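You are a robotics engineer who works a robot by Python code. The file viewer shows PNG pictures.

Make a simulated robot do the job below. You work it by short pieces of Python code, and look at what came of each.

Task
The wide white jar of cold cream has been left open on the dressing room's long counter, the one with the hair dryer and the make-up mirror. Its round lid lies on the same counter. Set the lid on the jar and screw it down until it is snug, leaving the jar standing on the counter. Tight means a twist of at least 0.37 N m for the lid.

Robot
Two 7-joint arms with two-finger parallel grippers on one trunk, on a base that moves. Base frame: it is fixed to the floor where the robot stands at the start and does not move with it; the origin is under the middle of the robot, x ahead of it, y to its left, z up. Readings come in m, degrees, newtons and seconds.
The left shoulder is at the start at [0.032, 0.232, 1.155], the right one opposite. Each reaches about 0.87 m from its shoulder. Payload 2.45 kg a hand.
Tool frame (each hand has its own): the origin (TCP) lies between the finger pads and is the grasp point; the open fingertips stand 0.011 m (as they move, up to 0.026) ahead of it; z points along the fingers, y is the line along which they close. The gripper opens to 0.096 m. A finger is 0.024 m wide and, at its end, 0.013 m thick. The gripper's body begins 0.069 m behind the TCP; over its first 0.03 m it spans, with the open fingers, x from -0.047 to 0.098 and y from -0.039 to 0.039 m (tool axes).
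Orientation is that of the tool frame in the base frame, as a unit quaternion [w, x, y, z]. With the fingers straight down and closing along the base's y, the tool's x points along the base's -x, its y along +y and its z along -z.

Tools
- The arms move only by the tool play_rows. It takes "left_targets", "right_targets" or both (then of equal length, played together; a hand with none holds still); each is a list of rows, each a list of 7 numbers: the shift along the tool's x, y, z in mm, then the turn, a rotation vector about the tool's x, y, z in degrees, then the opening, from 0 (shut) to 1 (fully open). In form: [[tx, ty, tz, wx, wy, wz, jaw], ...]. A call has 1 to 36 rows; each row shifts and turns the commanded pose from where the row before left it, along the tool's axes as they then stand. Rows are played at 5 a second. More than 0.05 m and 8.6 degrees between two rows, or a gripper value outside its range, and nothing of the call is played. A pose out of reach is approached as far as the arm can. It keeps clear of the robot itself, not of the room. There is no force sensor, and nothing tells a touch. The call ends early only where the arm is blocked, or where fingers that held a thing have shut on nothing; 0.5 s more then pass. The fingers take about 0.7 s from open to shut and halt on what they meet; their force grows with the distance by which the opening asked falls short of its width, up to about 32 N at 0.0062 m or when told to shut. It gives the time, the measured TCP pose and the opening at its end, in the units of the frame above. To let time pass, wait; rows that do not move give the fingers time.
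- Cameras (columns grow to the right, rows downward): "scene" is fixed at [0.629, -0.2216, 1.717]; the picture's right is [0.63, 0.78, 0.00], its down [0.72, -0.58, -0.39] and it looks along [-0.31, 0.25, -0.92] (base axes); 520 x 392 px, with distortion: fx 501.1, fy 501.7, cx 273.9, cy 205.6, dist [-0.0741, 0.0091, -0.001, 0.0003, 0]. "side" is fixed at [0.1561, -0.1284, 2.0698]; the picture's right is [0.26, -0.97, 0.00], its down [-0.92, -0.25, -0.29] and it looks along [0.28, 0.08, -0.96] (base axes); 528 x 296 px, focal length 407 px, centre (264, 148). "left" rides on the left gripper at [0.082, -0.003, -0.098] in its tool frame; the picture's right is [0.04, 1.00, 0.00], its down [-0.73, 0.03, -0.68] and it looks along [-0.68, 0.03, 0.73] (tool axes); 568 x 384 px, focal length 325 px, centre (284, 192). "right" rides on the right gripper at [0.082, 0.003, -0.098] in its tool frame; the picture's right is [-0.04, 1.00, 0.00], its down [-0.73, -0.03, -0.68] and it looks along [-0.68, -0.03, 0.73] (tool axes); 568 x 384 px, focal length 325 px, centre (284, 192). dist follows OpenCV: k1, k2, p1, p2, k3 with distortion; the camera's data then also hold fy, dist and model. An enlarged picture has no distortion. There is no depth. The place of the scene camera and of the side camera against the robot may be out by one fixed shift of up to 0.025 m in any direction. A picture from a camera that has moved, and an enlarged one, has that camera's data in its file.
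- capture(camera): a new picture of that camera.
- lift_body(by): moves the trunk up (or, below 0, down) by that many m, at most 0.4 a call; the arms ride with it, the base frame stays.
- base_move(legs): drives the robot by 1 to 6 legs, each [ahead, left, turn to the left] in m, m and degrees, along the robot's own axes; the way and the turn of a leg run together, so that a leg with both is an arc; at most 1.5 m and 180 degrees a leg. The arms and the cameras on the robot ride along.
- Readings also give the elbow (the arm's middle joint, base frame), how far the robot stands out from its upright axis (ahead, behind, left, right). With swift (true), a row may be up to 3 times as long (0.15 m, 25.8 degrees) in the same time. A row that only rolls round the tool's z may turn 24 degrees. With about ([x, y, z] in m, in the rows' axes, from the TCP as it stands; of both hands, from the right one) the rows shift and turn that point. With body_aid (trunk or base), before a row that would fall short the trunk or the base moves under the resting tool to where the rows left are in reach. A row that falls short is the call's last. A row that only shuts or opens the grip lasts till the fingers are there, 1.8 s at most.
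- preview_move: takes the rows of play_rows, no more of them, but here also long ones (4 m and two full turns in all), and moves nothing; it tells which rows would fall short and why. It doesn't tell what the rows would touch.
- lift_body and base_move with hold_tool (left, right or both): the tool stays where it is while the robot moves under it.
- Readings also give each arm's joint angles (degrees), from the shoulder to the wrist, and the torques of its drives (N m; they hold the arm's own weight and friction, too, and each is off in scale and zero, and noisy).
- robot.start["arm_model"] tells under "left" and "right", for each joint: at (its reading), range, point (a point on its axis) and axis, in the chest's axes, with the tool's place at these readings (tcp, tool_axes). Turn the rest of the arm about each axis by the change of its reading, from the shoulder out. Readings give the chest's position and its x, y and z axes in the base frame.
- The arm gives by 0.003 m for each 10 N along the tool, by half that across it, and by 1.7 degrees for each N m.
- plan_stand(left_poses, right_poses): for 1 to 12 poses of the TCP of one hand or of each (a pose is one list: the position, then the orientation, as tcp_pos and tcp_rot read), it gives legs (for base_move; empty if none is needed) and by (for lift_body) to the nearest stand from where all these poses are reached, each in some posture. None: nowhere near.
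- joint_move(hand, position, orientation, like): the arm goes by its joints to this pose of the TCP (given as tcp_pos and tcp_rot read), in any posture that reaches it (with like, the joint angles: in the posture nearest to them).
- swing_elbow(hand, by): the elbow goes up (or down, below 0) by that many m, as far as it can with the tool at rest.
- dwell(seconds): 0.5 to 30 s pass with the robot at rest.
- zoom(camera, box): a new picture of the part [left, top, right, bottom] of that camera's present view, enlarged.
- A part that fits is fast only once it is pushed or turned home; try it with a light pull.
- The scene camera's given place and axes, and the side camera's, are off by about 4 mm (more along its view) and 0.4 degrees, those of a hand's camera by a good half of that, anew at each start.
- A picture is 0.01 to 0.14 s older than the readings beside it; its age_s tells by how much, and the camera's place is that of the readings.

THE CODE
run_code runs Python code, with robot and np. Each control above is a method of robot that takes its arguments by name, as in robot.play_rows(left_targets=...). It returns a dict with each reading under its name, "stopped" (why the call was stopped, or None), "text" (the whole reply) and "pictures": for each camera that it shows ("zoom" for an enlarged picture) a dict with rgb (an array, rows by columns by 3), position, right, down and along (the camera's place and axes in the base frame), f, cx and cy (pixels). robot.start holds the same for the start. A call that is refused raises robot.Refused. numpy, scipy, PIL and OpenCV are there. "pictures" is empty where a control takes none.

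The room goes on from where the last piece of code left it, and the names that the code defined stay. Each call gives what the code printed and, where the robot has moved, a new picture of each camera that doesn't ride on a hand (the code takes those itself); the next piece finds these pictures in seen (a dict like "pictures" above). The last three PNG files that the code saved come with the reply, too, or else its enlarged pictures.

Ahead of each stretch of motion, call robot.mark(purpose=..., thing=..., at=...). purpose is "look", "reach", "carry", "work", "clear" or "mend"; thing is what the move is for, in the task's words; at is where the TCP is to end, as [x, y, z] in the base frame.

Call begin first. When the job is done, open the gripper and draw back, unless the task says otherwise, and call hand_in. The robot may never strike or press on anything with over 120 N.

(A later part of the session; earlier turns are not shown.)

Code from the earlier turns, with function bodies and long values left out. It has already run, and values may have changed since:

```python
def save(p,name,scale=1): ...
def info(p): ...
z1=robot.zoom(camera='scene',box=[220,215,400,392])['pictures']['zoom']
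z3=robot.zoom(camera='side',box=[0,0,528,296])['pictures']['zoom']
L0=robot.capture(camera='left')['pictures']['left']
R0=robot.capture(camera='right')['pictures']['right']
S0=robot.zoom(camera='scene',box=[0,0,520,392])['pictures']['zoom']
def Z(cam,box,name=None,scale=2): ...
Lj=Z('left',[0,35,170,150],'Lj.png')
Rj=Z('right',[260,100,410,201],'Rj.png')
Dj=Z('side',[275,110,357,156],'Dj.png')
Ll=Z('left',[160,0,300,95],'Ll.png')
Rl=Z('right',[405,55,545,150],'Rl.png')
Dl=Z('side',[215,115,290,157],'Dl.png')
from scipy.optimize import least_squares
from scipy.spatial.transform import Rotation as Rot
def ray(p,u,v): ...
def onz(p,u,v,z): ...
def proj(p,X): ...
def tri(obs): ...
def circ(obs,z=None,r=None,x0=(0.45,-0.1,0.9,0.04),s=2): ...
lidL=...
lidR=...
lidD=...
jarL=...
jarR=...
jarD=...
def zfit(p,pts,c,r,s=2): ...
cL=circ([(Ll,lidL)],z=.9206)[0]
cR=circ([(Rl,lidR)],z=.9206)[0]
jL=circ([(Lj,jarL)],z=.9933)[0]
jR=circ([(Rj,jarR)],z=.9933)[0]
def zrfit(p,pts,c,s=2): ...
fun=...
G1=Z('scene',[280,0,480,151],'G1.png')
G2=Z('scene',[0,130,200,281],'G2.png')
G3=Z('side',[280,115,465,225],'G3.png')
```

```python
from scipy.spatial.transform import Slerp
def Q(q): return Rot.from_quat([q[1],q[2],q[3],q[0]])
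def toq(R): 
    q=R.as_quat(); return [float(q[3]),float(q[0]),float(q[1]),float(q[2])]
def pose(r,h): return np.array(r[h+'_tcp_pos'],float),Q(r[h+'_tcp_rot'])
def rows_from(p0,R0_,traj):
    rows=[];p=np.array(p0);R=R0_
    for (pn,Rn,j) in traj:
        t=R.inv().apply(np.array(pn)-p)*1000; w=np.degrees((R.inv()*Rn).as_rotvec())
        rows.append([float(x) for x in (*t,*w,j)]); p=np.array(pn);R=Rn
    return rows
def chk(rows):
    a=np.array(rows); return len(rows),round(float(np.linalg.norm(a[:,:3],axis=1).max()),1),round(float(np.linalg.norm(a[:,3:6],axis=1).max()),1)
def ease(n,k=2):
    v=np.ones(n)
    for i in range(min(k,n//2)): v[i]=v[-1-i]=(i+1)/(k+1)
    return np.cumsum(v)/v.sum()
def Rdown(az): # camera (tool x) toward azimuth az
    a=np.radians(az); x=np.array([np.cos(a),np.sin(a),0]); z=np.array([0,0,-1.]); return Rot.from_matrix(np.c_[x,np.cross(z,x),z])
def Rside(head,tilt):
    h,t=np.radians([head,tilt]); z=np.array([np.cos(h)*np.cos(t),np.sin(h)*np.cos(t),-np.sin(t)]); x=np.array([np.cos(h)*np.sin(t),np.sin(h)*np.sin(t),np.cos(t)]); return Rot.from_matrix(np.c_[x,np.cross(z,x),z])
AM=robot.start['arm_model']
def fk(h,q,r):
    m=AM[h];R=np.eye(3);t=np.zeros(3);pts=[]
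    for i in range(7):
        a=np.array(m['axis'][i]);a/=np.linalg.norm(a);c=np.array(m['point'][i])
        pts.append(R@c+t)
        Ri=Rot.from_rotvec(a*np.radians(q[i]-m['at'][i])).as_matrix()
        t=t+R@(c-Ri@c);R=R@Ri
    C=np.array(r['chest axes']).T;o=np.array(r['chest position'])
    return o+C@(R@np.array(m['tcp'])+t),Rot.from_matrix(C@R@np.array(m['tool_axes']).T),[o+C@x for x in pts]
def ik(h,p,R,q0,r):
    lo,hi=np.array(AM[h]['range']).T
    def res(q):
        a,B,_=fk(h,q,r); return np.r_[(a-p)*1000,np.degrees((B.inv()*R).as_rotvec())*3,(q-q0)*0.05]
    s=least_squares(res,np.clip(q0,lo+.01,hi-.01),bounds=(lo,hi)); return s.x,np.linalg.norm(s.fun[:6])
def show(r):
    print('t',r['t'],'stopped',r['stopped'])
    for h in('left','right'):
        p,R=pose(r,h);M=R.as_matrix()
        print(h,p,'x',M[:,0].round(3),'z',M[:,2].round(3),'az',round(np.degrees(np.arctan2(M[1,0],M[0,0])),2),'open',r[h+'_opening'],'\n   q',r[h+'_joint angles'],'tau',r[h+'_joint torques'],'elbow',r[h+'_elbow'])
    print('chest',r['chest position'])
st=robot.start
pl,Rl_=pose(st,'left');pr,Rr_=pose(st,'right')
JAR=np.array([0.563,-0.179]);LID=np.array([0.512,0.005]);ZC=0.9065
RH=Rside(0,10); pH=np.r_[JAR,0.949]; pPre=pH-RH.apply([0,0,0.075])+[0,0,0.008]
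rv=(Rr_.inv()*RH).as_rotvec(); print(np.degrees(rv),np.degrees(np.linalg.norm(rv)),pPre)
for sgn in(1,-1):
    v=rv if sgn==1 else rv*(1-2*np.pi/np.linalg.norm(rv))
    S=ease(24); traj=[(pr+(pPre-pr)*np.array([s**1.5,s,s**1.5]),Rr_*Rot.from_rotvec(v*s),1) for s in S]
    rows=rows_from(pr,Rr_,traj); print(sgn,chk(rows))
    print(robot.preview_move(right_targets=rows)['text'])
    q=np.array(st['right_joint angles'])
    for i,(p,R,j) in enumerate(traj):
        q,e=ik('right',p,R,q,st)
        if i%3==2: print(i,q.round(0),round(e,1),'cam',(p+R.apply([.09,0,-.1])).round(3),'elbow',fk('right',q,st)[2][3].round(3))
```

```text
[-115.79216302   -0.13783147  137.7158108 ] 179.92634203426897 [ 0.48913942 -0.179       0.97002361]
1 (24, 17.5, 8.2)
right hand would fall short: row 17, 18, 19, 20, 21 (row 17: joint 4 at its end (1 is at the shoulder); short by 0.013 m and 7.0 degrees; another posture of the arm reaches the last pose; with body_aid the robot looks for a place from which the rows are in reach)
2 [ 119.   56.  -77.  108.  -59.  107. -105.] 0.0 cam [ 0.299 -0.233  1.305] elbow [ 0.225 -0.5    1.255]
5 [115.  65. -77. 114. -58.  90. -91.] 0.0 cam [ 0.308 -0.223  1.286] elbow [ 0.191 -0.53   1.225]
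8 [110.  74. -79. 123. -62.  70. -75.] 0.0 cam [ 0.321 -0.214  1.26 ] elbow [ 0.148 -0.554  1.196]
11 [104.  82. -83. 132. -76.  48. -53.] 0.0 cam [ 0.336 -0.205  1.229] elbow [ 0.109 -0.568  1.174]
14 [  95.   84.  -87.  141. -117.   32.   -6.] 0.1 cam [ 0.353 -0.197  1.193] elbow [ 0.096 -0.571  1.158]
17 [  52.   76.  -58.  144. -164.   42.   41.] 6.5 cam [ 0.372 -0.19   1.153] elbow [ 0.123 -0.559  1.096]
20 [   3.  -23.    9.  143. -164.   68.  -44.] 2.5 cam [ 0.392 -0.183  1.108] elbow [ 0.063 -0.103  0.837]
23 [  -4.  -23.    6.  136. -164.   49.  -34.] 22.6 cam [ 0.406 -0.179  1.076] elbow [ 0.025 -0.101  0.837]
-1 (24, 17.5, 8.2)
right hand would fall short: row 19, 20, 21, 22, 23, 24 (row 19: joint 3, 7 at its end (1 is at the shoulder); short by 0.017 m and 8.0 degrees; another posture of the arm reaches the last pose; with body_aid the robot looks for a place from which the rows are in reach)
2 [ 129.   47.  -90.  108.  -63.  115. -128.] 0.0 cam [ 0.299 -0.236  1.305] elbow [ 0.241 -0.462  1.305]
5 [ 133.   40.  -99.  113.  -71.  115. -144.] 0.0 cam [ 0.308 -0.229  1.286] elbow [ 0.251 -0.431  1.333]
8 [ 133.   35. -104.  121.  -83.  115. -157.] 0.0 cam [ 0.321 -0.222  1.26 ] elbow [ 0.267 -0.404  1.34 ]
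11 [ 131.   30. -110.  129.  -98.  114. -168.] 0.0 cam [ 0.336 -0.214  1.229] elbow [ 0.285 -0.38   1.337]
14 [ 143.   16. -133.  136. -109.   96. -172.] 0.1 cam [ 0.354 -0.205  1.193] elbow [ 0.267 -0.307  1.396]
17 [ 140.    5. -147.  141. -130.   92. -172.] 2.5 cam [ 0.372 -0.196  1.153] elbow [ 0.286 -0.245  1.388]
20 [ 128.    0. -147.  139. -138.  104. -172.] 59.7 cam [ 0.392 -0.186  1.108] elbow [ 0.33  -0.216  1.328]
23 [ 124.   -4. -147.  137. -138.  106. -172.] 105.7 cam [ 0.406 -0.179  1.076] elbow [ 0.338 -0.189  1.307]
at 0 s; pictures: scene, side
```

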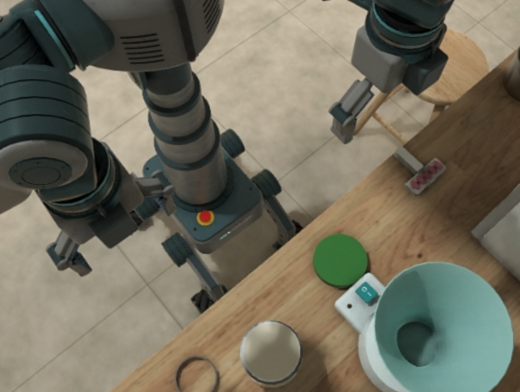

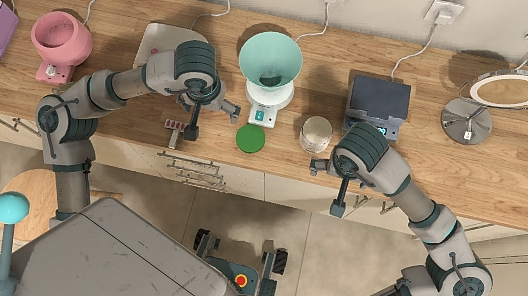

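```python
W=np.array([0,0,-0.206])
def rpath(head,tilt,back=0.065,up=0.01,n=24,bul=0.0,zH=0.949,ze=1.0):
    RH=Rside(head,tilt); pH=np.r_[JAR,zH]; pPre=pH-RH.apply([0,0,back])+[0,0,up]
    rv=(Rr_.inv()*RH).as_rotvec()
    if rv[2]<0: rv=rv*(1-2*np.pi/np.linalg.norm(rv))
    w0=pr+Rr_.apply(W);w1=pPre+RH.apply(W)
    traj=[]
    for s in ease(n):
        R=Rr_*Rot.from_rotvec(rv*s); w=w0+(w1-w0)*np.array([s,s,s**ze])+np.array([bul,0,0])*np.sin(np.pi*s)
        traj.append((w-R.apply(W),R,1))
    return traj,pH,RH
for head in(0,15,25):
  for tilt in (10,):
   for bul in (0,0.03):
    traj,pH,RH=rpath(head,tilt,bul=bul)
    traj2=traj+[(traj[-1][0]+(pH-traj[-1][0])*s,RH,1) for s in ease(5)]
    rows=rows_from(pr,Rr_,traj2); print(head,tilt,bul,chk(rows),robot.preview_move(right_targets=rows)['text'])
    q=np.array(st['right_joint angles'])
    for i,(p,R,j) in enumerate(traj2):
        q,e=ik('right',p,R,q,st)
        if i in(8,14,19,23,28): print('  ',i,q.round(0),round(e,1),'tcp',p.round(3),'elbow',fk('right',q,st)[2][3].round(3))
```

```text
0 10 0 (29, 26.7, 8.2) right hand would fall short: row 19, 20, 21, 22, 23, 24, 26, 28 (row 19: joint 5 at its end (1 is at the shoulder); short by 0.01 m and 5.0 degrees; another posture of the arm reaches the last pose; with body_aid the robot looks for a place from which the rows are in reach)
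   8 [106.  58. -82. 129. -80.  60. -53.] 0.0 tcp [ 0.413 -0.097  1.112] elbow [ 0.235 -0.507  1.204]
   14 [  82.   57.  -77.  137. -141.   49.   16.] 0.0 tcp [ 0.472 -0.081  1.07 ] elbow [ 0.24  -0.505  1.12 ]
   19 [   9.  -23.    5.  137. -164.   71.  -48.] 11.1 tcp [ 0.502 -0.132  1.019] elbow [ 0.094 -0.1    0.843]
   23 [  -2.  -23.    7.  135. -164.   49.  -34.] 23.0 tcp [ 0.499 -0.179  0.97 ] elbow [ 0.035 -0.102  0.836]
   28 [   7.  -23.   10.  121. -164.   44.  -36.] 21.0 tcp [ 0.563 -0.179  0.949] elbow [ 0.085 -0.103  0.84 ]
0 10 0.03 (29, 26.8, 8.2) right hand would fall short: row 19, 20, 21, 22, 23, 24, 26, 28 (row 19: joint 5 at its end (1 is at the shoulder); short by 0.009 m and 4.0 degrees; another posture of the arm reaches the last pose; with body_aid the robot looks for a place from which the rows are in reach)
   8 [105.  56. -82. 123. -79.  60. -57.] 0.0 tcp [ 0.44  -0.097  1.112] elbow [ 0.246 -0.499  1.202]
   14 [  82.   56.  -77.  132. -139.   47.   12.] 0.0 tcp [ 0.5   -0.081  1.07 ] elbow [ 0.248 -0.498  1.118]
   19 [  11.  -23.    5.  135. -164.   70.  -49.] 11.2 tcp [ 0.515 -0.132  1.019] elbow [ 0.104 -0.101  0.845]
   23 [  -2.  -23.    7.  135. -164.   49.  -34.] 23.0 tcp [ 0.499 -0.179  0.97 ] elbow [ 0.035 -0.102  0.836]
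   28 [   7.  -23.   10.  121. -164.   44.  -36.] 21.0 tcp [ 0.563 -0.179  0.949] elbow [ 0.085 -0.103  0.84 ]
15 10 0 (29, 24.0, 7.7) every row is in reach
   8 [105.  62. -82. 128. -70.  63. -63.] 0.0 tcp [ 0.394 -0.12   1.107] elbow [ 0.216 -0.52   1.199]
   14 [  87.   66.  -83.  136. -120.   35.   -3.] 0.1 tcp [ 0.449 -0.102  1.061] elbow [ 0.199 -0.533  1.14 ]
   19 [  31.   56.  -40.  137. -164.   45.   33.] 0.2 tcp [ 0.49  -0.148  1.013] elbow [ 0.15  -0.507  0.984]
   23 [   2.   15.   -4.  135. -164.   51.    3.] 0.0 tcp [ 0.501 -0.196  0.97 ] elbow [ 0.054 -0.317  0.822]
   28 [   9.    9.   -6.  122. -164.   47.   -4.] 0.0 tcp [ 0.563 -0.179  0.949] elbow [ 0.098 -0.281  0.82 ]
15 10 0.03 (29, 23.8, 7.7) every row is in reach
   8 [104.  59. -82. 123. -70.  63. -67.] 0.0 tcp [ 0.421 -0.12   1.107] elbow [ 0.229 -0.512  1.197]
   14 [  87.   63.  -83.  131. -117.   34.   -7.] 0.1 tcp [ 0.476 -0.102  1.061] elbow [ 0.212 -0.526  1.139]
   19 [  35.   57.  -43.  135. -164.   43.   35.] 0.2 tcp [ 0.503 -0.148  1.013] elbow [ 0.16  -0.508  0.993]
   23 [   2.   15.   -4.  135. -164.   51.    3.] 0.0 tcp [ 0.501 -0.196  0.97 ] elbow [ 0.054 -0.317  0.822]
   28 [   9.    9.   -6.  122. -164.   47.   -4.] 0.0 tcp [ 0.563 -0.179  0.949] elbow [ 0.098 -0.281  0.82 ]
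25 10 0 (29, 22.5, 7.3) every row is in reach
   8 [105.  64. -82. 127. -65.  66. -70.] 0.0 tcp [ 0.385 -0.136  1.104] elbow [ 0.206 -0.527  1.196]
   14 [ 92.  70. -88. 134. -98.  30. -25.] 0.1 tcp [ 0.437 -0.118  1.056] elbow [ 0.178 -0.545  1.152]
   19 [  51.   70.  -62.  134. -162.   26.   43.] 0.1 tcp [ 0.485 -0.16   1.01 ] elbow [ 0.147 -0.546  1.07 ]
   23 [   9.   50.  -19.  131. -164.   33.   35.] 0.0 tcp [ 0.505 -0.206  0.97 ] elbow [ 0.082 -0.488  0.93 ]
   28 [  19.   42.  -28.  119. -164.   32.   30.] 0.0 tcp [ 0.563 -0.179  0.949] elbow [ 0.132 -0.451  0.908]
25 10 0.03 (29, 22.5, 7.3) every row is in reach
   8 [104.  61. -82. 122. -65.  67. -73.] 0.0 tcp [ 0.412 -0.136  1.104] elbow [ 0.22  -0.518  1.195]
   14 [ 92.  67. -88. 129. -94.  30. -30.] 0.1 tcp [ 0.464 -0.118  1.056] elbow [ 0.193 -0.537  1.151]
   19 [  50.   68.  -60.  131. -158.   26.   39.] 0.1 tcp [ 0.498 -0.16   1.01 ] elbow [ 0.153 -0.541  1.063]
   23 [   9.   50.  -19.  131. -164.   33.   35.] 0.0 tcp [ 0.505 -0.206  0.97 ] elbow [ 0.082 -0.489  0.93 ]
   28 [  19.   42.  -28.  119. -164.   32.   30.] 0.0 tcp [ 0.563 -0.179  0.949] elbow [ 0.132 -0.451  0.908]
at 0 s; pictures: scene, side
```

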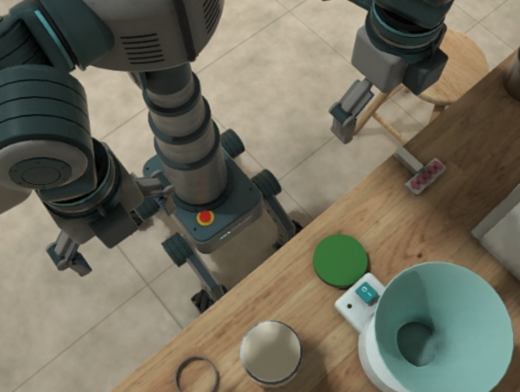

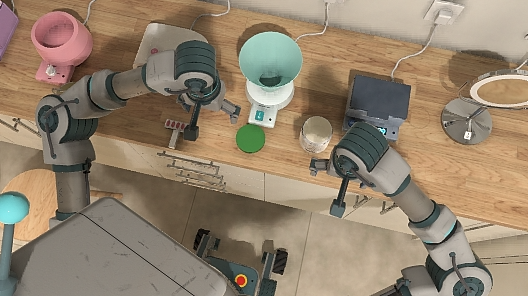

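```python
import itertools
from scipy.spatial import cKDTree
def boxpts(x,y,z,d=0.008):
    g=[np.linspace(a,b,max(2,int(np.ceil((b-a)/d))+1)) for a,b in(x,y,z)]
    P=np.array(list(itertools.product(*g))); m=np.zeros(len(P),bool)
    for k,(a,b) in enumerate((x,y,z)): m|=np.isclose(P[:,k],a)|np.isclose(P[:,k],b)
    return P[m]
def grip_pts():
    P=[]
    for s in(1,-1):
        f=np.vstack([boxpts((-.012,.012),(.048,.062),(-.025,.012)),boxpts((-.014,.014),(.052,.071),(-.04,-.02)),boxpts((-.012,.012),(.035,.058),(-.055,-.04)),boxpts((-.012,.012),(.02,.045),(-.069,-.055))]); P.append(f*[1,s,1])
    P+= [boxpts((-.026,.026),(-.039,.039),(-.115,-.069)),boxpts((-.047,-.026),(-.018,.018),(-.112,-.075)),boxpts((.07,.115),(-.016,.016),(-.128,-.086)),boxpts((.035,.08),(-.008,.008),(-.13,-.11))]
    a=np.linspace(0,2*np.pi,24,endpoint=False)
    for z,r in [(-.115,.04),(-.13,.04),(-.15,.04),(-.17,.05),(-.19,.06),(-.21,.06),(-.24,.055)]: P.append(np.c_[r*np.cos(a),r*np.sin(a),np.full(24,z)])
    return np.vstack(P)
GP=grip_pts()
def dcyl(P,c,r,z0,z1):
    dr=np.linalg.norm(P[:,:2]-c,axis=1)-r; dz=np.maximum(z0-P[:,2],P[:,2]-z1)
    return (np.hypot(np.maximum(dr,0),np.maximum(dz,0))+np.minimum(np.maximum(dr,dz),0)).min()
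def dbox(P,lo,hi):
    d=np.maximum(np.array(lo)-P,P-np.array(hi)); return (np.linalg.norm(np.maximum(d,0),axis=1)+np.minimum(d.max(1),0)).min()
def clear(p,R):
    P=p+R.apply(GP)
    return dict(counter=dbox(P,(.425,-2,0),(1,2,ZC)),jar=dcyl(P,JAR,.0445,ZC,.9933),funnel=dcyl(P,[.682,-.003],.087,ZC,1.105),panel=dbox(P,(.556,-.052,ZC),(.62,.03,.945)),box=min(dbox(P,(.594,-.41,ZC),(.77,-.25,.945)),dbox(P,(.64,-.41,ZC),(.77,-.245,1.0))),bangle=dcyl(P,[.514,-.2886],.035,ZC,.917))
def clear_traj(tr):
    cs=[clear(p,R) for p,R,j in tr]; return {k:(round(min(c[k] for c in cs)*1000),int(np.argmin([c[k] for c in cs]))) for k in cs[0]}
def hh(a,b): return cKDTree(a[0]+a[1].apply(GP)).query(b[0]+b[1].apply(GP))[0].min()
for head,tilt in((22,12),(25,10),(25,12),(30,12)):
    trR,pH,RH=rpath(head,tilt,n=22,back=0.06,up=0.006,zH=0.948)
    tr2=trR+[(trR[-1][0]+(pH-trR[-1][0])*s,RH,1) for s in ease(5)]
    pL1=np.r_[LID,0.975]
    trL=[(pl+(pL1-pl)*np.array([s,s,s]),Rdown(180),1) for s in ease(22)]
    print(head,tilt,chk(rows_from(pr,Rr_,tr2)),robot.preview_move(right_targets=rows_from(pr,Rr_,tr2),left_targets=rows_from(pl,Rl_,trL+[trL[-1]]*5))['text'])
    print(' R',clear_traj(trR),clear_traj(tr2[-5:]));print(' L',clear_traj(trL),'hh',min(hh(a,b) for a,b in zip(trL,trR)))
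    print(' screw',[(az,round(hh((np.r_[JAR,0.996],Rdown(az)),(pH,RH))*1000),round(clear(np.r_[JAR,0.996],Rdown(az))['funnel']*1000)) for az in range(120,-240,-20)])
    q=np.array(st['right_joint angles'])
    for i,(p,R,j) in enumerate(tr2):
        q,e=ik('right',p,R,q,st)
    print(q.round(0),fk('right',q,st)[2][3].round(3))
```

```text
22 12 (27, 24.7, 8.1) every row is in reach
 R {'counter': (30, 21), 'jar': (-2, 18), 'funnel': (124, 14), 'panel': (105, 19), 'box': (54, 21), 'bangle': (36, 21)} {'counter': (11, 4), 'jar': (4, 4), 'funnel': (85, 4), 'panel': (65, 4), 'box': (15, 4), 'bangle': (23, 4)}
 L {'counter': (56, 21), 'jar': (74, 21), 'funnel': (36, 21), 'panel': (37, 21), 'box': (202, 21), 'bangle': (202, 21)} hh 0.05350263354437065
 screw [(120, 2, 57), (100, 2, 50), (80, 5, 19), (60, 12, 10), (40, 10, 12), (20, 13, 36), (0, 10, 61), (-20, 12, 53), (-40, 5, 54), (-60, 2, 57), (-80, 2, 71), (-100, 5, 75), (-120, 13, 78), (-140, 2, 75), (-160, 4, 77), (-180, 3, 61), (-200, 12, 53), (-220, 5, 54)]
[  18.   37.  -23.  120. -164.   39.   25.] [ 0.129 -0.427  0.888]
25 10 (27, 24.7, 8.0) every row is in reach
 R {'counter': (25, 21), 'jar': (-4, 18), 'funnel': (127, 14), 'panel': (109, 19), 'box': (50, 21), 'bangle': (35, 21)} {'counter': (8, 4), 'jar': (4, 3), 'funnel': (88, 4), 'panel': (66, 4), 'box': (15, 3), 'bangle': (19, 4)}
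 L {'counter': (56, 21), 'jar': (74, 21), 'funnel': (36, 21), 'panel': (37, 21), 'box': (202, 21), 'bangle': (202, 21)} hh 0.05590337821329521
 screw [(120, 2, 57), (100, 4, 50), (80, 6, 19), (60, 16, 10), (40, 15, 12), (20, 17, 36), (0, 15, 61), (-20, 12, 53), (-40, 3, 54), (-60, 2, 57), (-80, 4, 71), (-100, 6, 75), (-120, 13, 78), (-140, 1, 75), (-160, 1, 77), (-180, 4, 61), (-200, 12, 53), (-220, 3, 54)]
[  19.   42.  -27.  119. -164.   32.   29.] [ 0.131 -0.45   0.907]
25 12 (27, 24.2, 8.0) every row is in reach
 R {'counter': (30, 21), 'jar': (-3, 18), 'funnel': (127, 14), 'panel': (110, 19), 'box': (50, 21), 'bangle': (37, 21)} {'counter': (11, 4), 'jar': (4, 4), 'funnel': (88, 4), 'panel': (66, 4), 'box': (15, 3), 'bangle': (22, 4)}
 L {'counter': (56, 21), 'jar': (74, 21), 'funnel': (36, 21), 'panel': (37, 21), 'box': (202, 21), 'bangle': (202, 21)} hh 0.057920444843583954
 screw [(120, 3, 57), (100, 3, 50), (80, 6, 19), (60, 12, 10), (40, 11, 12), (20, 12, 36), (0, 11, 61), (-20, 11, 53), (-40, 2, 54), (-60, 3, 57), (-80, 3, 71), (-100, 6, 75), (-120, 11, 78), (-140, 3, 75), (-160, 2, 77), (-180, 4, 61), (-200, 11, 53), (-220, 2, 54)]
[  22.   44.  -30.  119. -164.   34.   32.] [ 0.139 -0.459  0.919]
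30 12 (27, 23.4, 7.8) every row is in reach
 R {'counter': (30, 21), 'jar': (-5, 18), 'funnel': (132, 14), 'panel': (117, 20), 'box': (43, 21), 'bangle': (37, 21)} {'counter': (11, 4), 'jar': (4, 4), 'funnel': (93, 4), 'panel': (68, 4), 'box': (14, 4), 'bangle': (18, 4)}
 L {'counter': (56, 21), 'jar': (74, 21), 'funnel': (36, 21), 'panel': (37, 21), 'box': (202, 21), 'bangle': (202, 21)} hh 0.06553885937967853
 screw [(120, 2, 57), (100, 2, 50), (80, 8, 19), (60, 11, 10), (40, 11, 12), (20, 11, 36), (0, 11, 61), (-20, 8, 53), (-40, 2, 54), (-60, 2, 57), (-80, 2, 71), (-100, 8, 75), (-120, 6, 78), (-140, 2, 75), (-160, 2, 77), (-180, 6, 61), (-200, 8, 53), (-220, 2, 54)]
[  29.   52.  -40.  118. -162.   26.   39.] [ 0.151 -0.491  0.961]
at 0 s; pictures: scene, side
```

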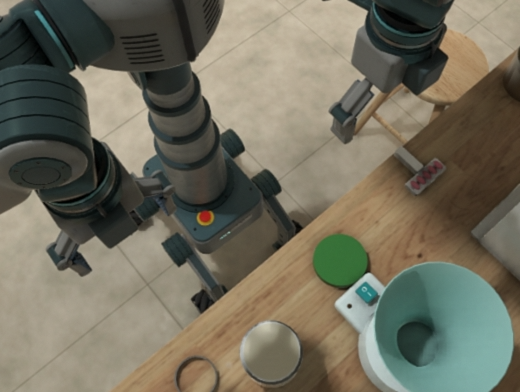

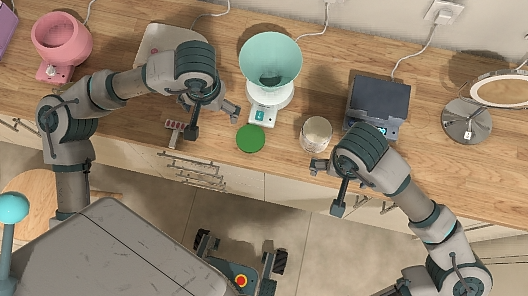

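```python
def shifted(p,d):
    q=dict(p); q['position']=np.array(p['position'])+np.array(d); return q
F1=Z('left',[120,180,300,302],'F1.png'); F2=Z('side',[205,25,335,98],'F2.png')
HEAD,TILT=25,10
RH=Rside(HEAD,TILT); hd=np.array([np.cos(np.radians(HEAD)),np.sin(np.radians(HEAD)),0])
pH=np.r_[JAR,0.9475]-hd*0.005
def rpath2(back,up,n,nr,ze):
    pPre=pH-RH.apply([0,0,back])+[0,0,up]
    rv=(Rr_.inv()*RH).as_rotvec()
    if rv[2]<0: rv=rv*(1-2*np.pi/np.linalg.norm(rv))
    w0=pr+Rr_.apply(W);w1=pPre+RH.apply(W); sr=np.r_[ease(nr),np.ones(n-nr)]
    return [(w0+(w1-w0)*np.array([s,s,s**ze])-(Rr_*Rot.from_rotvec(rv*a)).apply(W),Rr_*Rot.from_rotvec(rv*a),1) for s,a in zip(ease(n,3),sr)]
for a in[(0.06,0.006,23,21,1.0),(0.07,0.006,23,21,1.0),(0.07,0.006,24,21,1.0),(0.075,0.006,24,21,1.2)]:
    trR=rpath2(*a); tr2=trR+[(trR[-1][0]+(pH-trR[-1][0])*s,RH,1) for s in ease(5)]
    print(a,chk(rows_from(pr,Rr_,tr2)),robot.preview_move(right_targets=rows_from(pr,Rr_,tr2))['text'],clear_traj(trR))
print(np.array([t[0] for t in rpath2(0.07,0.006,24,21,1.0)]).round(3))
```

```text
(0.06, 0.006, 23, 21, 1.0) (28, 23.8, 8.5) every row is in reach {'counter': (24, 22), 'jar': (9, 18), 'funnel': (125, 13), 'panel': (114, 19), 'box': (54, 21), 'bangle': (33, 22)}
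(0.07, 0.006, 23, 21, 1.0) (28, 23.8, 8.5) every row is in reach {'counter': (26, 22), 'jar': (15, 18), 'funnel': (131, 13), 'panel': (123, 19), 'box': (63, 21), 'bangle': (35, 22)}
(0.07, 0.006, 24, 21, 1.0) (29, 23.8, 8.5) every row is in reach {'counter': (26, 23), 'jar': (22, 19), 'funnel': (129, 13), 'panel': (124, 21), 'box': (63, 22), 'bangle': (35, 23)}
(0.075, 0.006, 24, 21, 1.2) (29, 25.4, 8.5) every row is in reach {'counter': (27, 23), 'jar': (30, 19), 'funnel': (134, 14), 'panel': (128, 21), 'box': (68, 22), 'bangle': (36, 23)}
[[ 0.384 -0.234  1.207]
 [ 0.38  -0.222  1.198]
 [ 0.377 -0.205  1.186]
 [ 0.374 -0.188  1.171]
 [ 0.374 -0.172  1.157]
 [ 0.377 -0.158  1.145]
 [ 0.381 -0.145  1.135]
 [ 0.387 -0.134  1.126]
 [ 0.395 -0.125  1.118]
 [ 0.404 -0.118  1.11 ]
 [ 0.414 -0.115  1.103]
 [ 0.425 -0.114  1.096]
 [ 0.437 -0.116  1.089]
 [ 0.448 -0.121  1.082]
 [ 0.46  -0.128  1.074]
 [ 0.471 -0.139  1.065]
 [ 0.482 -0.152  1.054]
 [ 0.491 -0.167  1.043]
 [ 0.499 -0.184  1.03 ]
 [ 0.502 -0.198  1.014]
 [ 0.501 -0.206  0.995]
 [ 0.499 -0.208  0.981]
 [ 0.497 -0.21   0.971]
 [ 0.496 -0.21   0.966]]
at 0 s; pictures: scene, side, F1.png, F2.png
```

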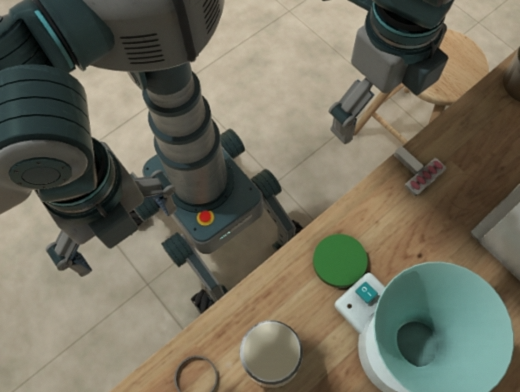

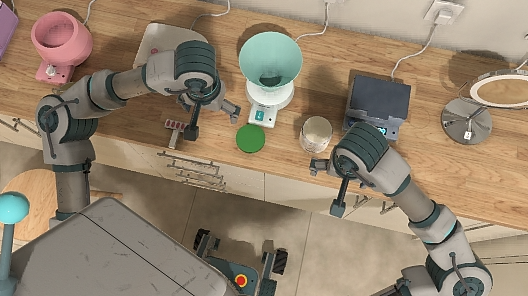

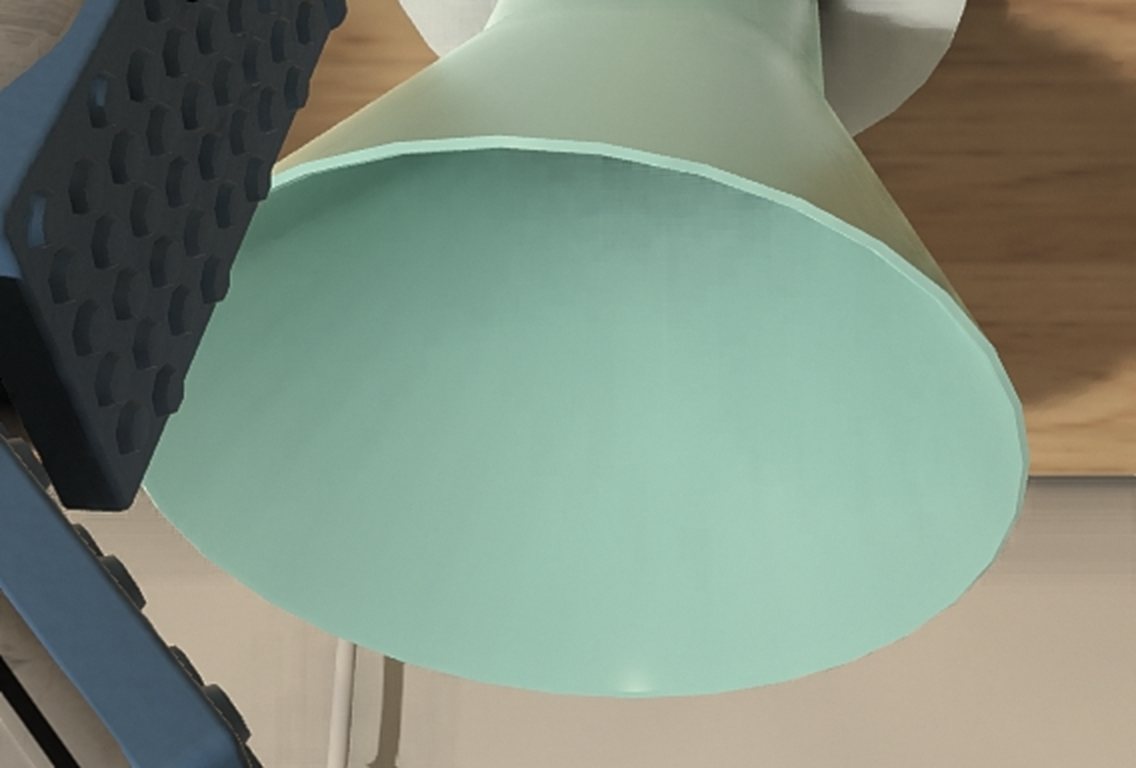

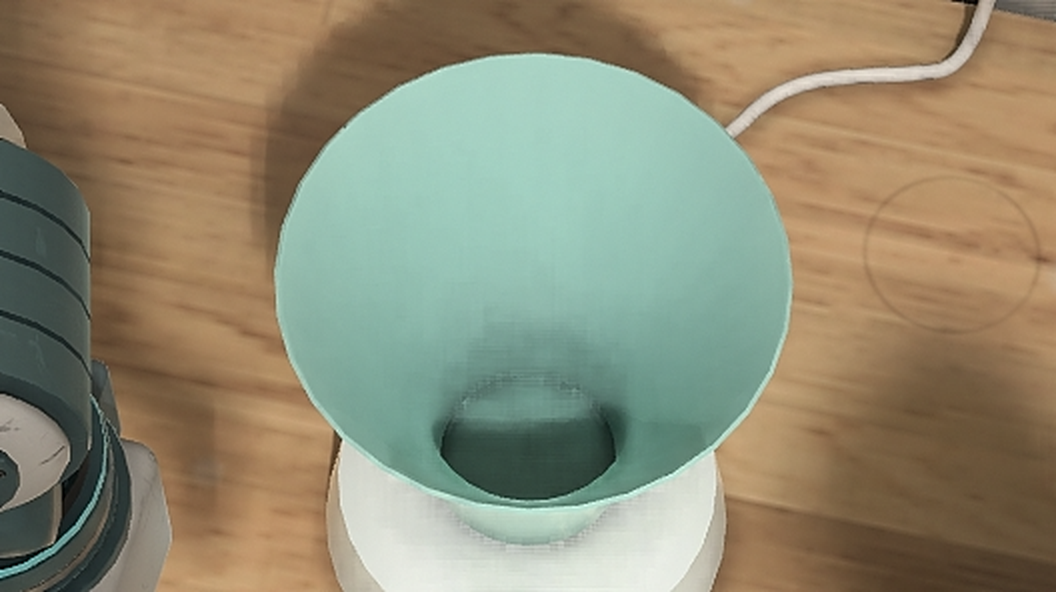

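```python
dD=np.array([-0.0062,-0.0062,0])
obs=[(F1,[(272,175),(400,143),(500,135),(600,143),(705,164),(800,198),(880,240),(950,292),(995,347),(1021,405),(1029,460),(1020,515),(995,562),(910,635),(780,682),(650,697),(500,686),(350,642),(230,575),(142,485)]),
(shifted(F2,dD),[(275,280),(295,195),(345,127),(430,72),(535,53),(640,75),(725,130),(775,205),(792,290),(770,380),(716,448),(630,495),(535,508),(440,496),(345,440),(295,370)])]
print(circ(obs,x0=(.68,0,1.1,.085)))
def res(x):
    n=np.array([x[4],x[5],1]);n/=np.linalg.norm(n);out=[]
    for p,pts in obs:
        for u,v in pts:
            o,d=ray(p,u/2,v/2);X=o+d*((x[:3]-o)@n)/(d@n);out.append(1000*(np.linalg.norm(X-x[:3])-x[3]))
    return out
s=least_squares(res,[.68,0,1.1,.085,0,0]);print(s.x.round(4),np.std(s.fun))
n=np.array([s.x[4],s.x[5],1]);n/=np.linalg.norm(n);e1=np.cross([0,1,0],n);e1/=np.linalg.norm(e1);e2=np.cross(n,e1)
a=np.linspace(0,2*np.pi,200);RIM=s.x[:3]+s.x[3]*(np.outer(np.cos(a),e1)+np.outer(np.sin(a),e2))
d=np.linalg.norm(RIM[:,:2]-JAR,axis=1);print(d.min(),RIM[d.argmin()],RIM[:,0].min())
```

```text
(array([ 0.6857, -0.0083,  1.0948,  0.0856]), 0.61)
[ 0.6859 -0.0082  1.0946  0.0854 -0.0036  0.0046] 0.5875388650435119
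0.12501016976770207 [ 0.63493837 -0.07676295  1.09473047] 0.6004984963081635
at 0 s; pictures: none, as the robot has not moved
```

```python
trR=rpath2(0.072,0.006,24,21,1.1)
pL1=np.r_[LID,0.965]
trL=[(pl+(pL1-pl)*np.array([1-(1-s)**1.5,1-(1-s)**1.5,s]),Rdown(180),1) for s in np.clip(ease(24,3),0,1)]
rr=rows_from(pr,Rr_,trR);rl=rows_from(pl,Rl_,trL)
print(chk(rr),chk(rl),clear_traj(trL),clear_traj(trR),min(hh(a,b) for a,b in zip(trL,trR)))
pv=robot.preview_move(left_targets=rl,right_targets=rr)['text'];print(pv)
if 'every row' in pv:
    robot.mark(purpose='reach',thing='the round lid (left hand) and the jar of cold cream (right hand)',at=pL1.tolist())
    r=robot.play_rows(left_targets=rl,right_targets=rr);show(r);print(trR[-1][0],RH.as_matrix().round(3))
    cmdL=trL[-1][:2];cmdR=trR[-1][:2]
    L1=robot.capture(camera='left')['pictures']['left']; save(L1,'L1.png',2)
    R1=robot.capture(camera='right')['pictures']['right']; save(R1,'R1.png',2)
```

```text
(24, 24.0, 8.5) (24, 14.1, 0.0) {'counter': (46, 23), 'jar': (74, 23), 'funnel': (36, 23), 'panel': (33, 23), 'box': (200, 23), 'bangle': (200, 23)} {'counter': (26, 23), 'jar': (26, 19), 'funnel': (131, 14), 'panel': (126, 21), 'box': (65, 22), 'bangle': (35, 23)} 0.050470975028841306
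every row is in reach
t 6.1 stopped None
left [0.5106 0.0082 0.9645] x [-1.    -0.     0.002] z [-0.002  0.002 -1.   ] az -180.0 open 0.0961 
   q [100.8, 15.7, -97.0, 86.1, -82.6, 85.5, -110.3] tau [20.78, 2.4, 6.92, -0.69, 0.13, -0.1, 0.07] elbow [0.3704, 0.2969, 1.1939]
right [ 0.493  -0.2097  0.9674] x [0.158 0.074 0.985] z [ 0.891  0.419 -0.175] az 25.17 open 0.0963 
   q [4.4, 49.6, -15.7, 133.6, -163.1, 33.3, 32.5] tau [8.07, 8.5, 6.68, 5.49, -0.37, -0.84, 0.05] elbow [0.0655, -0.4862, 0.924]
chest [0.0166, -0.0018, 1.1546]
[ 0.49420566 -0.21107933  0.96600267] [[ 0.157  0.423  0.893]
 [ 0.073 -0.906  0.416]
 [ 0.985  0.    -0.174]]
at 6 s; pictures: scene, side, L1.png, R1.png
```

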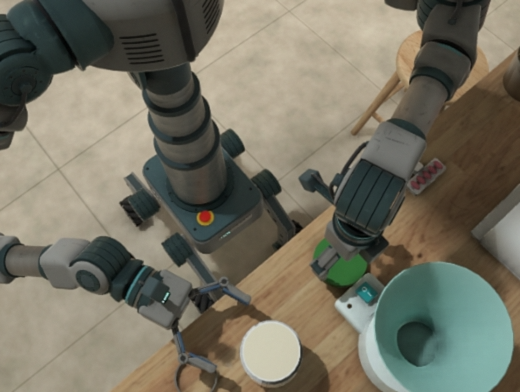

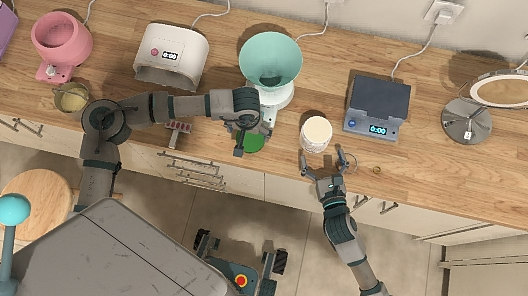

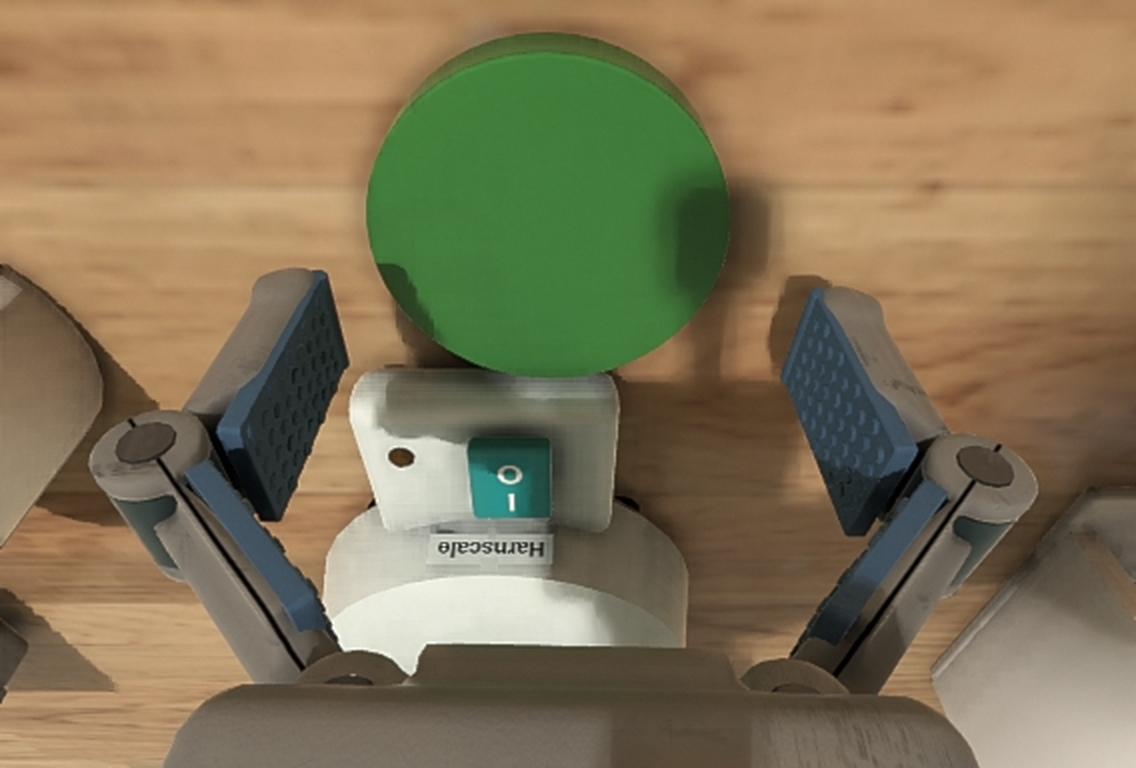

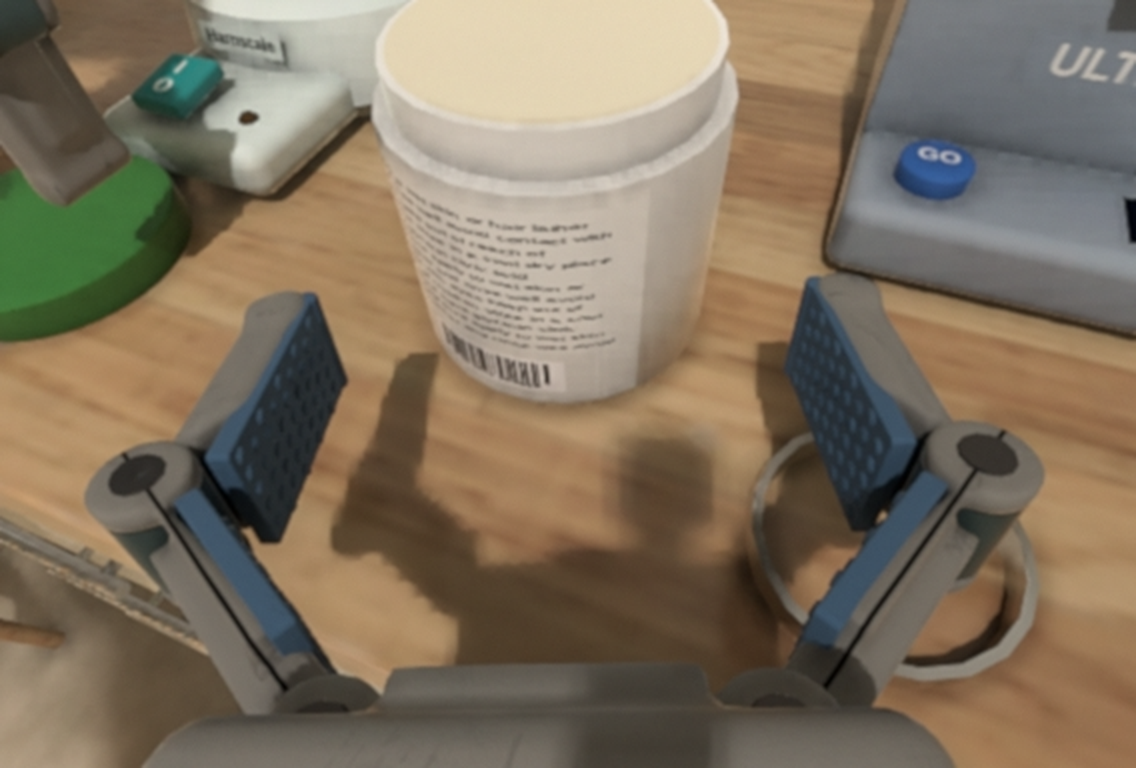

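```python
print(r['text'])
print(np.array(L1['position'])-L0['position'],pL1-pl, info(L1))
print(info(R1), cmdR[1].inv().apply(np.array(R1['position'])-cmdR[0]))
r2=robot.capture(camera='left'); print(r2['text'],r2.keys())
import cv2
from scipy.ndimage import map_coordinates, gaussian_filter
Lz=Z('left',[130,0,420,196],'Lz.png'); Lf=Z('left',[90,100,480,300],'Lf.png'); Rz=Z('right',[120,0,440,216],'Rz.png')
```

```text
t: 6.1
left_tcp_pos: [0.5106, 0.0082, 0.9645]
left_tcp_rot: [-0.001, 0.0, 1.0, 0.001]
left_opening: 0.0961
left_joint angles: [100.8, 15.7, -97.0, 86.1, -82.6, 85.5, -110.3]
left_joint torques: [20.78, 2.4, 6.92, -0.69, 0.13, -0.1, 0.07]
left_elbow: [0.3704, 0.2969, 1.1939]
right_tcp_pos: [0.493, -0.2097, 0.9674]
right_tcp_rot: [-0.14, 0.748, 0.167, 0.627]
right_opening: 0.0963
right_joint angles: [4.4, 49.6, -15.7, 133.6, -163.1, 33.3, 32.5]
right_joint torques: [8.07, 8.5, 6.68, 5.49, -0.37, -0.84, 0.05]
right_elbow: [0.0655, -0.4862, 0.924]
left joints allow a turn about the tool's z of: [60.0, -300.0]
right joints allow a turn about the tool's z of: [210.0, -200.0]
trunk travel left (down, up): [-0.323, 0.244]
robot x, y, heading: [-0.0011, -0.0008, 0.1]
stands out: [0.559, 0.275, 0.361, 0.571]
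chest position: [0.0166, -0.0018, 1.1546]
chest axes: [[0.9981, 0.0001, -0.0619], [0.0, 1.0, 0.0017], [0.0619, -0.0017, 0.9981]]
[ 0.0641 -0.0592 -0.2698] [ 0.0643 -0.0599 -0.2683] {'position': [0.429, 0.0051, 1.061], 'right': [-0.0402, 0.9992, 0.0021], 'down': [0.7346, 0.0282, 0.678], 'along': [0.6774, 0.0288, -0.7351], 'f': 325.1, 'cx': 284.0, 'cy': 192.0, 'age_s': 0.129, 'rgb': None}
{'position': [0.4205, -0.2484, 1.0665], 'right': [0.4177, -0.9078, -0.0378], 'down': [-0.7338, -0.3125, -0.6032], 'along': [0.5359, 0.2796, -0.7966], 'f': 325.1, 'cx': 284.0, 'cy': 192.0, 'age_s': 0.11, 'rgb': None} [ 0.084632    0.00267466 -0.09876913]
taken dict_keys(['stopped', 'text', 'taken', 'pictures'])
at 6 s; pictures: Lz.png, Lf.png, Rz.png
```

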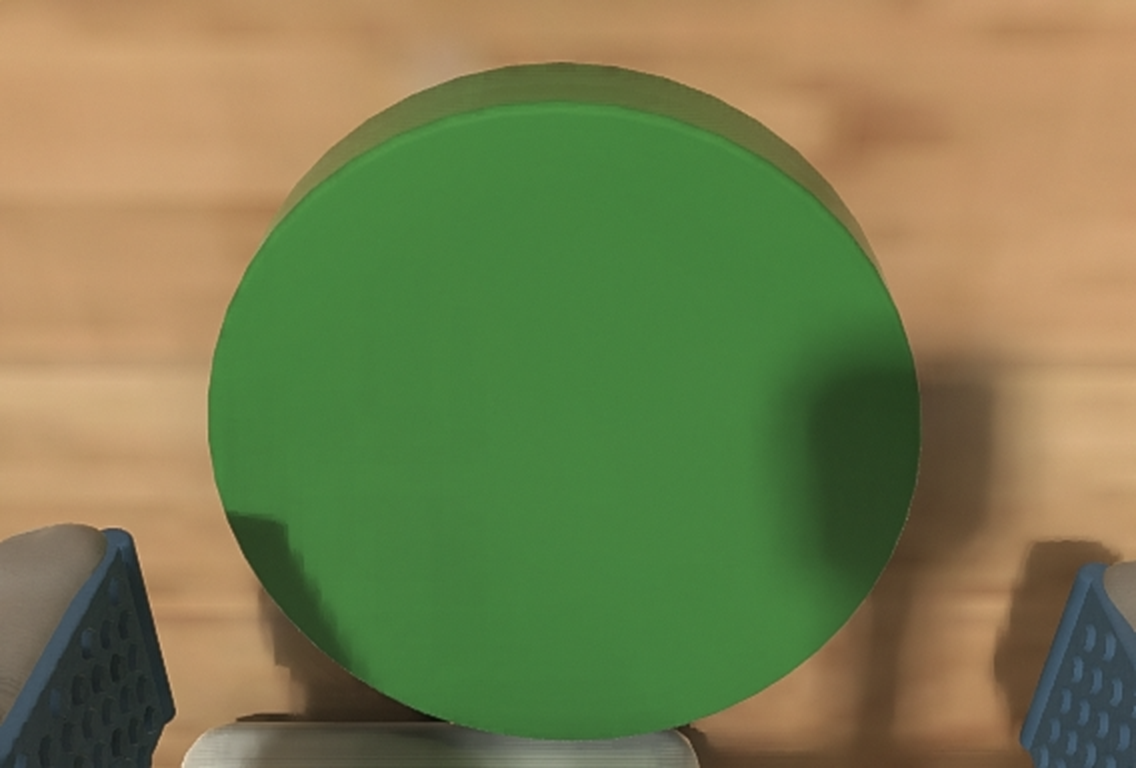

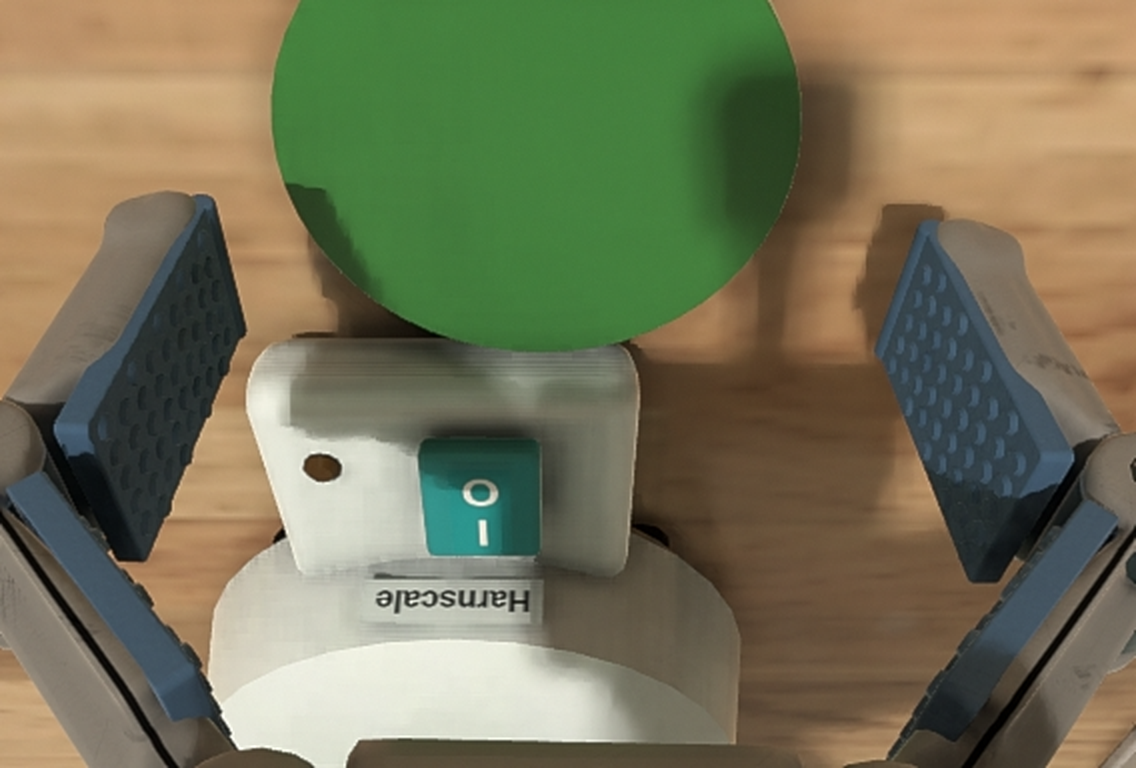

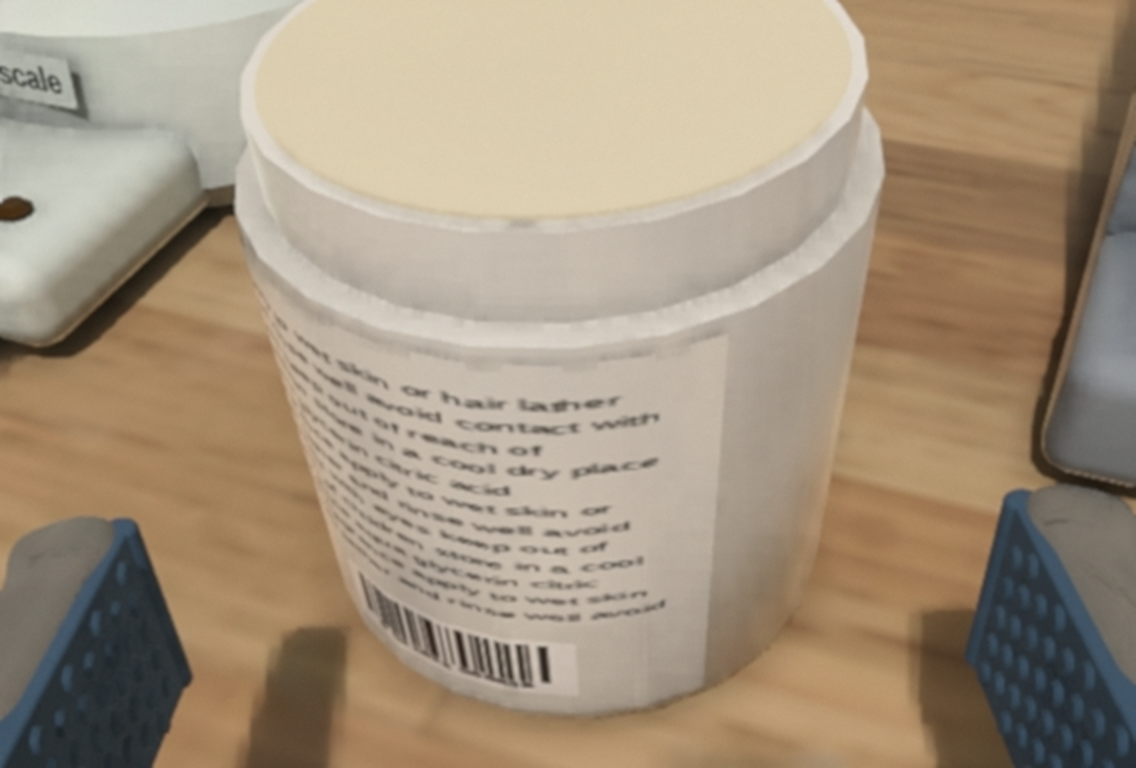

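```python
CP={'left':np.array([0.082,-0.003,-0.098]),'right':np.array([0.082,0.003,-0.098])}
def camM(p): return np.c_[p['right'],p['down'],p['along']]
CR={'left':Rot.from_matrix(np.array([pose(st,'left')[1].as_matrix().T@camM(L0),pose(r,'left')[1].as_matrix().T@camM(L1)])).mean(),
    'right':Rot.from_matrix(np.array([pose(st,'right')[1].as_matrix().T@camM(R0),pose(r,'right')[1].as_matrix().T@camM(R1)])).mean()}
for h in CR: print(h,CR[h].as_matrix().T.round(4))
def toolpose(p,h):
    R=Rot.from_matrix(camM(p))*CR[h].inv(); return np.array(p['position'])-R.apply(CP[h]),R
def intool(p,h):
    q=dict(p);M=CR[h].as_matrix();q.update(position=CP[h],right=M[:,0],down=M[:,1],along=M[:,2]);return q
for p,h,rr_ in((L0,'left',st),(L1,'left',r),(R0,'right',st),(R1,'right',r)): print(h,toolpose(p,h)[0].round(4),pose(rr_,h)[0],fk(h,rr_[h+'_joint angles'],rr_)[0].round(4))
def ony(p,u,v,y):
    o,d=ray(p,u/2,v/2);return (o+d*(y-o[1])/d[1])*1000
def pair(p,a,b,w=0.096):
    # symmetric pair of points, w apart along y
    def res(x): return np.r_[proj(p,x+[0,-w/2,0])[0]-np.array(a)/2,proj(p,x+[0,w/2,0])[0]-np.array(b)/2]
    s=least_squares(res,[0,0,0.]);return (s.x*1000).round(1),s.fun.round(1)
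q=intool(Lz,'left');print('L tip near',pair(q,(131,535),(1080,570)),'far',pair(q,(176,712),(1020,742)))
q=intool(Lf,'left');print('L base near',pair(q,(84,452),(1040,490)),'far',pair(q,(146,560),(970,581)))
q=intool(Rz,'right');print('R tip near',pair(q,(135,523),(1007,494)),'far',pair(q,(191,681),(967,656)))
print('R base',pair(intool(R1,'right'),(277,541),(852,527)),pair(intool(L1,'left'),(278,520),(846,534)))
lid1=[(208,410),(225,315),(280,220),(360,157),(460,113),(560,101),(680,118),(790,177),(870,262),(921,420),(905,525),(850,625),(770,693),(680,729),(580,741),(470,728),(370,683),(280,603),(228,515)]
print('lid L0+L1',circ([(Ll,lidL),(Lz,lid1)]));print('lid L1',circ([(Lz,lid1)],z=.9206),circ([(Lz,lid1)],r=.0442))
jar1=[(300,2),(258,45),(241,95),(252,140),(305,183),(390,218),(520,231),(640,221),(740,192),(820,140),(862,85),(864,42),(838,2)]
j1=circ([(Rj,jarR),(Rz,jar1)]);print('jar R0+R1',j1);print('jar R1',circ([(Rz,jar1)],z=.9933),circ([(Rz,jar1)],r=.0403))
print('bottom',zrfit(Rz,[(365,622),(400,660),(460,695),(560,714),(650,708),(730,675),(795,615)],j1[0][:2]))
print('shoulder',zrfit(Rz,[(236,200),(255,255),(310,300),(410,335),(540,349),(660,335),(770,295),(850,235),(884,170)],j1[0][:2]))
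print('neckbase',zrfit(Rz,[(280,230),(340,280),(430,310),(540,322),(660,309),(760,268),(835,210)],j1[0][:2]))
```

```text
left [[ 4.020e-02  9.992e-01 -9.000e-04]
 [-7.334e-01  2.890e-02 -6.792e-01]
 [-6.786e-01  2.790e-02  7.339e-01]]
right [[-0.0393  0.9992 -0.    ]
 [-0.7331 -0.0288 -0.6795]
 [-0.679  -0.0267  0.7337]]
left [0.4469 0.0674 1.2328] [0.4477 0.0649 1.2333] [0.443  0.0686 1.2359]
left [0.5108 0.0082 0.9629] [0.5106 0.0082 0.9645] [0.5067 0.0099 0.968 ]
right [ 0.3861 -0.2393  1.2111] [ 0.386  -0.2398  1.2115] [ 0.3803 -0.2375  1.2141]
right [ 0.4937 -0.2109  0.9686] [ 0.493  -0.2097  0.9674] [ 0.4892 -0.2086  0.9712]
L tip near (array([ 9.5,  0.7, 10.2]), array([-0. ,  0.8,  0. , -0.9])) far (array([-14.1,   0.8,  10.2]), array([-0. ,  1.3,  0. , -1.3]))
L base near (array([  9.4,   0.3, -35.8]), array([-0.1,  3.3,  0.1, -3.4])) far (array([-10.8,   0.6, -33.7]), array([-0. ,  0.6,  0. , -0.6]))
R tip near (array([ 9.8, -1.5,  8.1]), array([-0. , -0.1,  0. ,  0.1])) far (array([-13.6,  -1.6,   7.8]), array([-0. , -0.6,  0. ,  0.6]))
R base (array([ -9.9,  -1.8, -35.4]), array([-0. , -0.2,  0. ,  0.2])) (array([-10.3,   0.3, -33.8]), array([-0. ,  0.3,  0. , -0.3]))
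lid L0+L1 (array([0.4615, 0.0226, 1.0523, 0.0315]), 2.46)
lid L1 (array([0.5124, 0.0044, 0.9206, 0.0441]), 0.3) (array([ 0.4036, -0.0311,  1.061 ,  0.0442]), 0.0)
jar R0+R1 (array([ 0.5611, -0.1784,  0.996 ,  0.0405]), 1.62)
jar R1 (array([ 0.5645, -0.1744,  0.9933,  0.042 ]), 0.29) (array([ 0.3803, -0.2515,  1.0665,  0.0403]), 0.0)
bottom (array([0.9109, 0.046 ]), array([ 0.8,  0.8,  0.7, -0. ,  0.1, -0.7, -1.6]))
shoulder (array([0.9833, 0.0451]), array([ 1.3,  1.8,  1.6,  0.8,  0.4, -0.3, -1.4, -2.1, -2. ]))
neckbase (array([0.9842, 0.0413]), array([ 1.2,  1.1,  0.6,  0.4, -0. , -1.5, -1.8]))
at 6 s; pictures: none, as the robot has not moved
```

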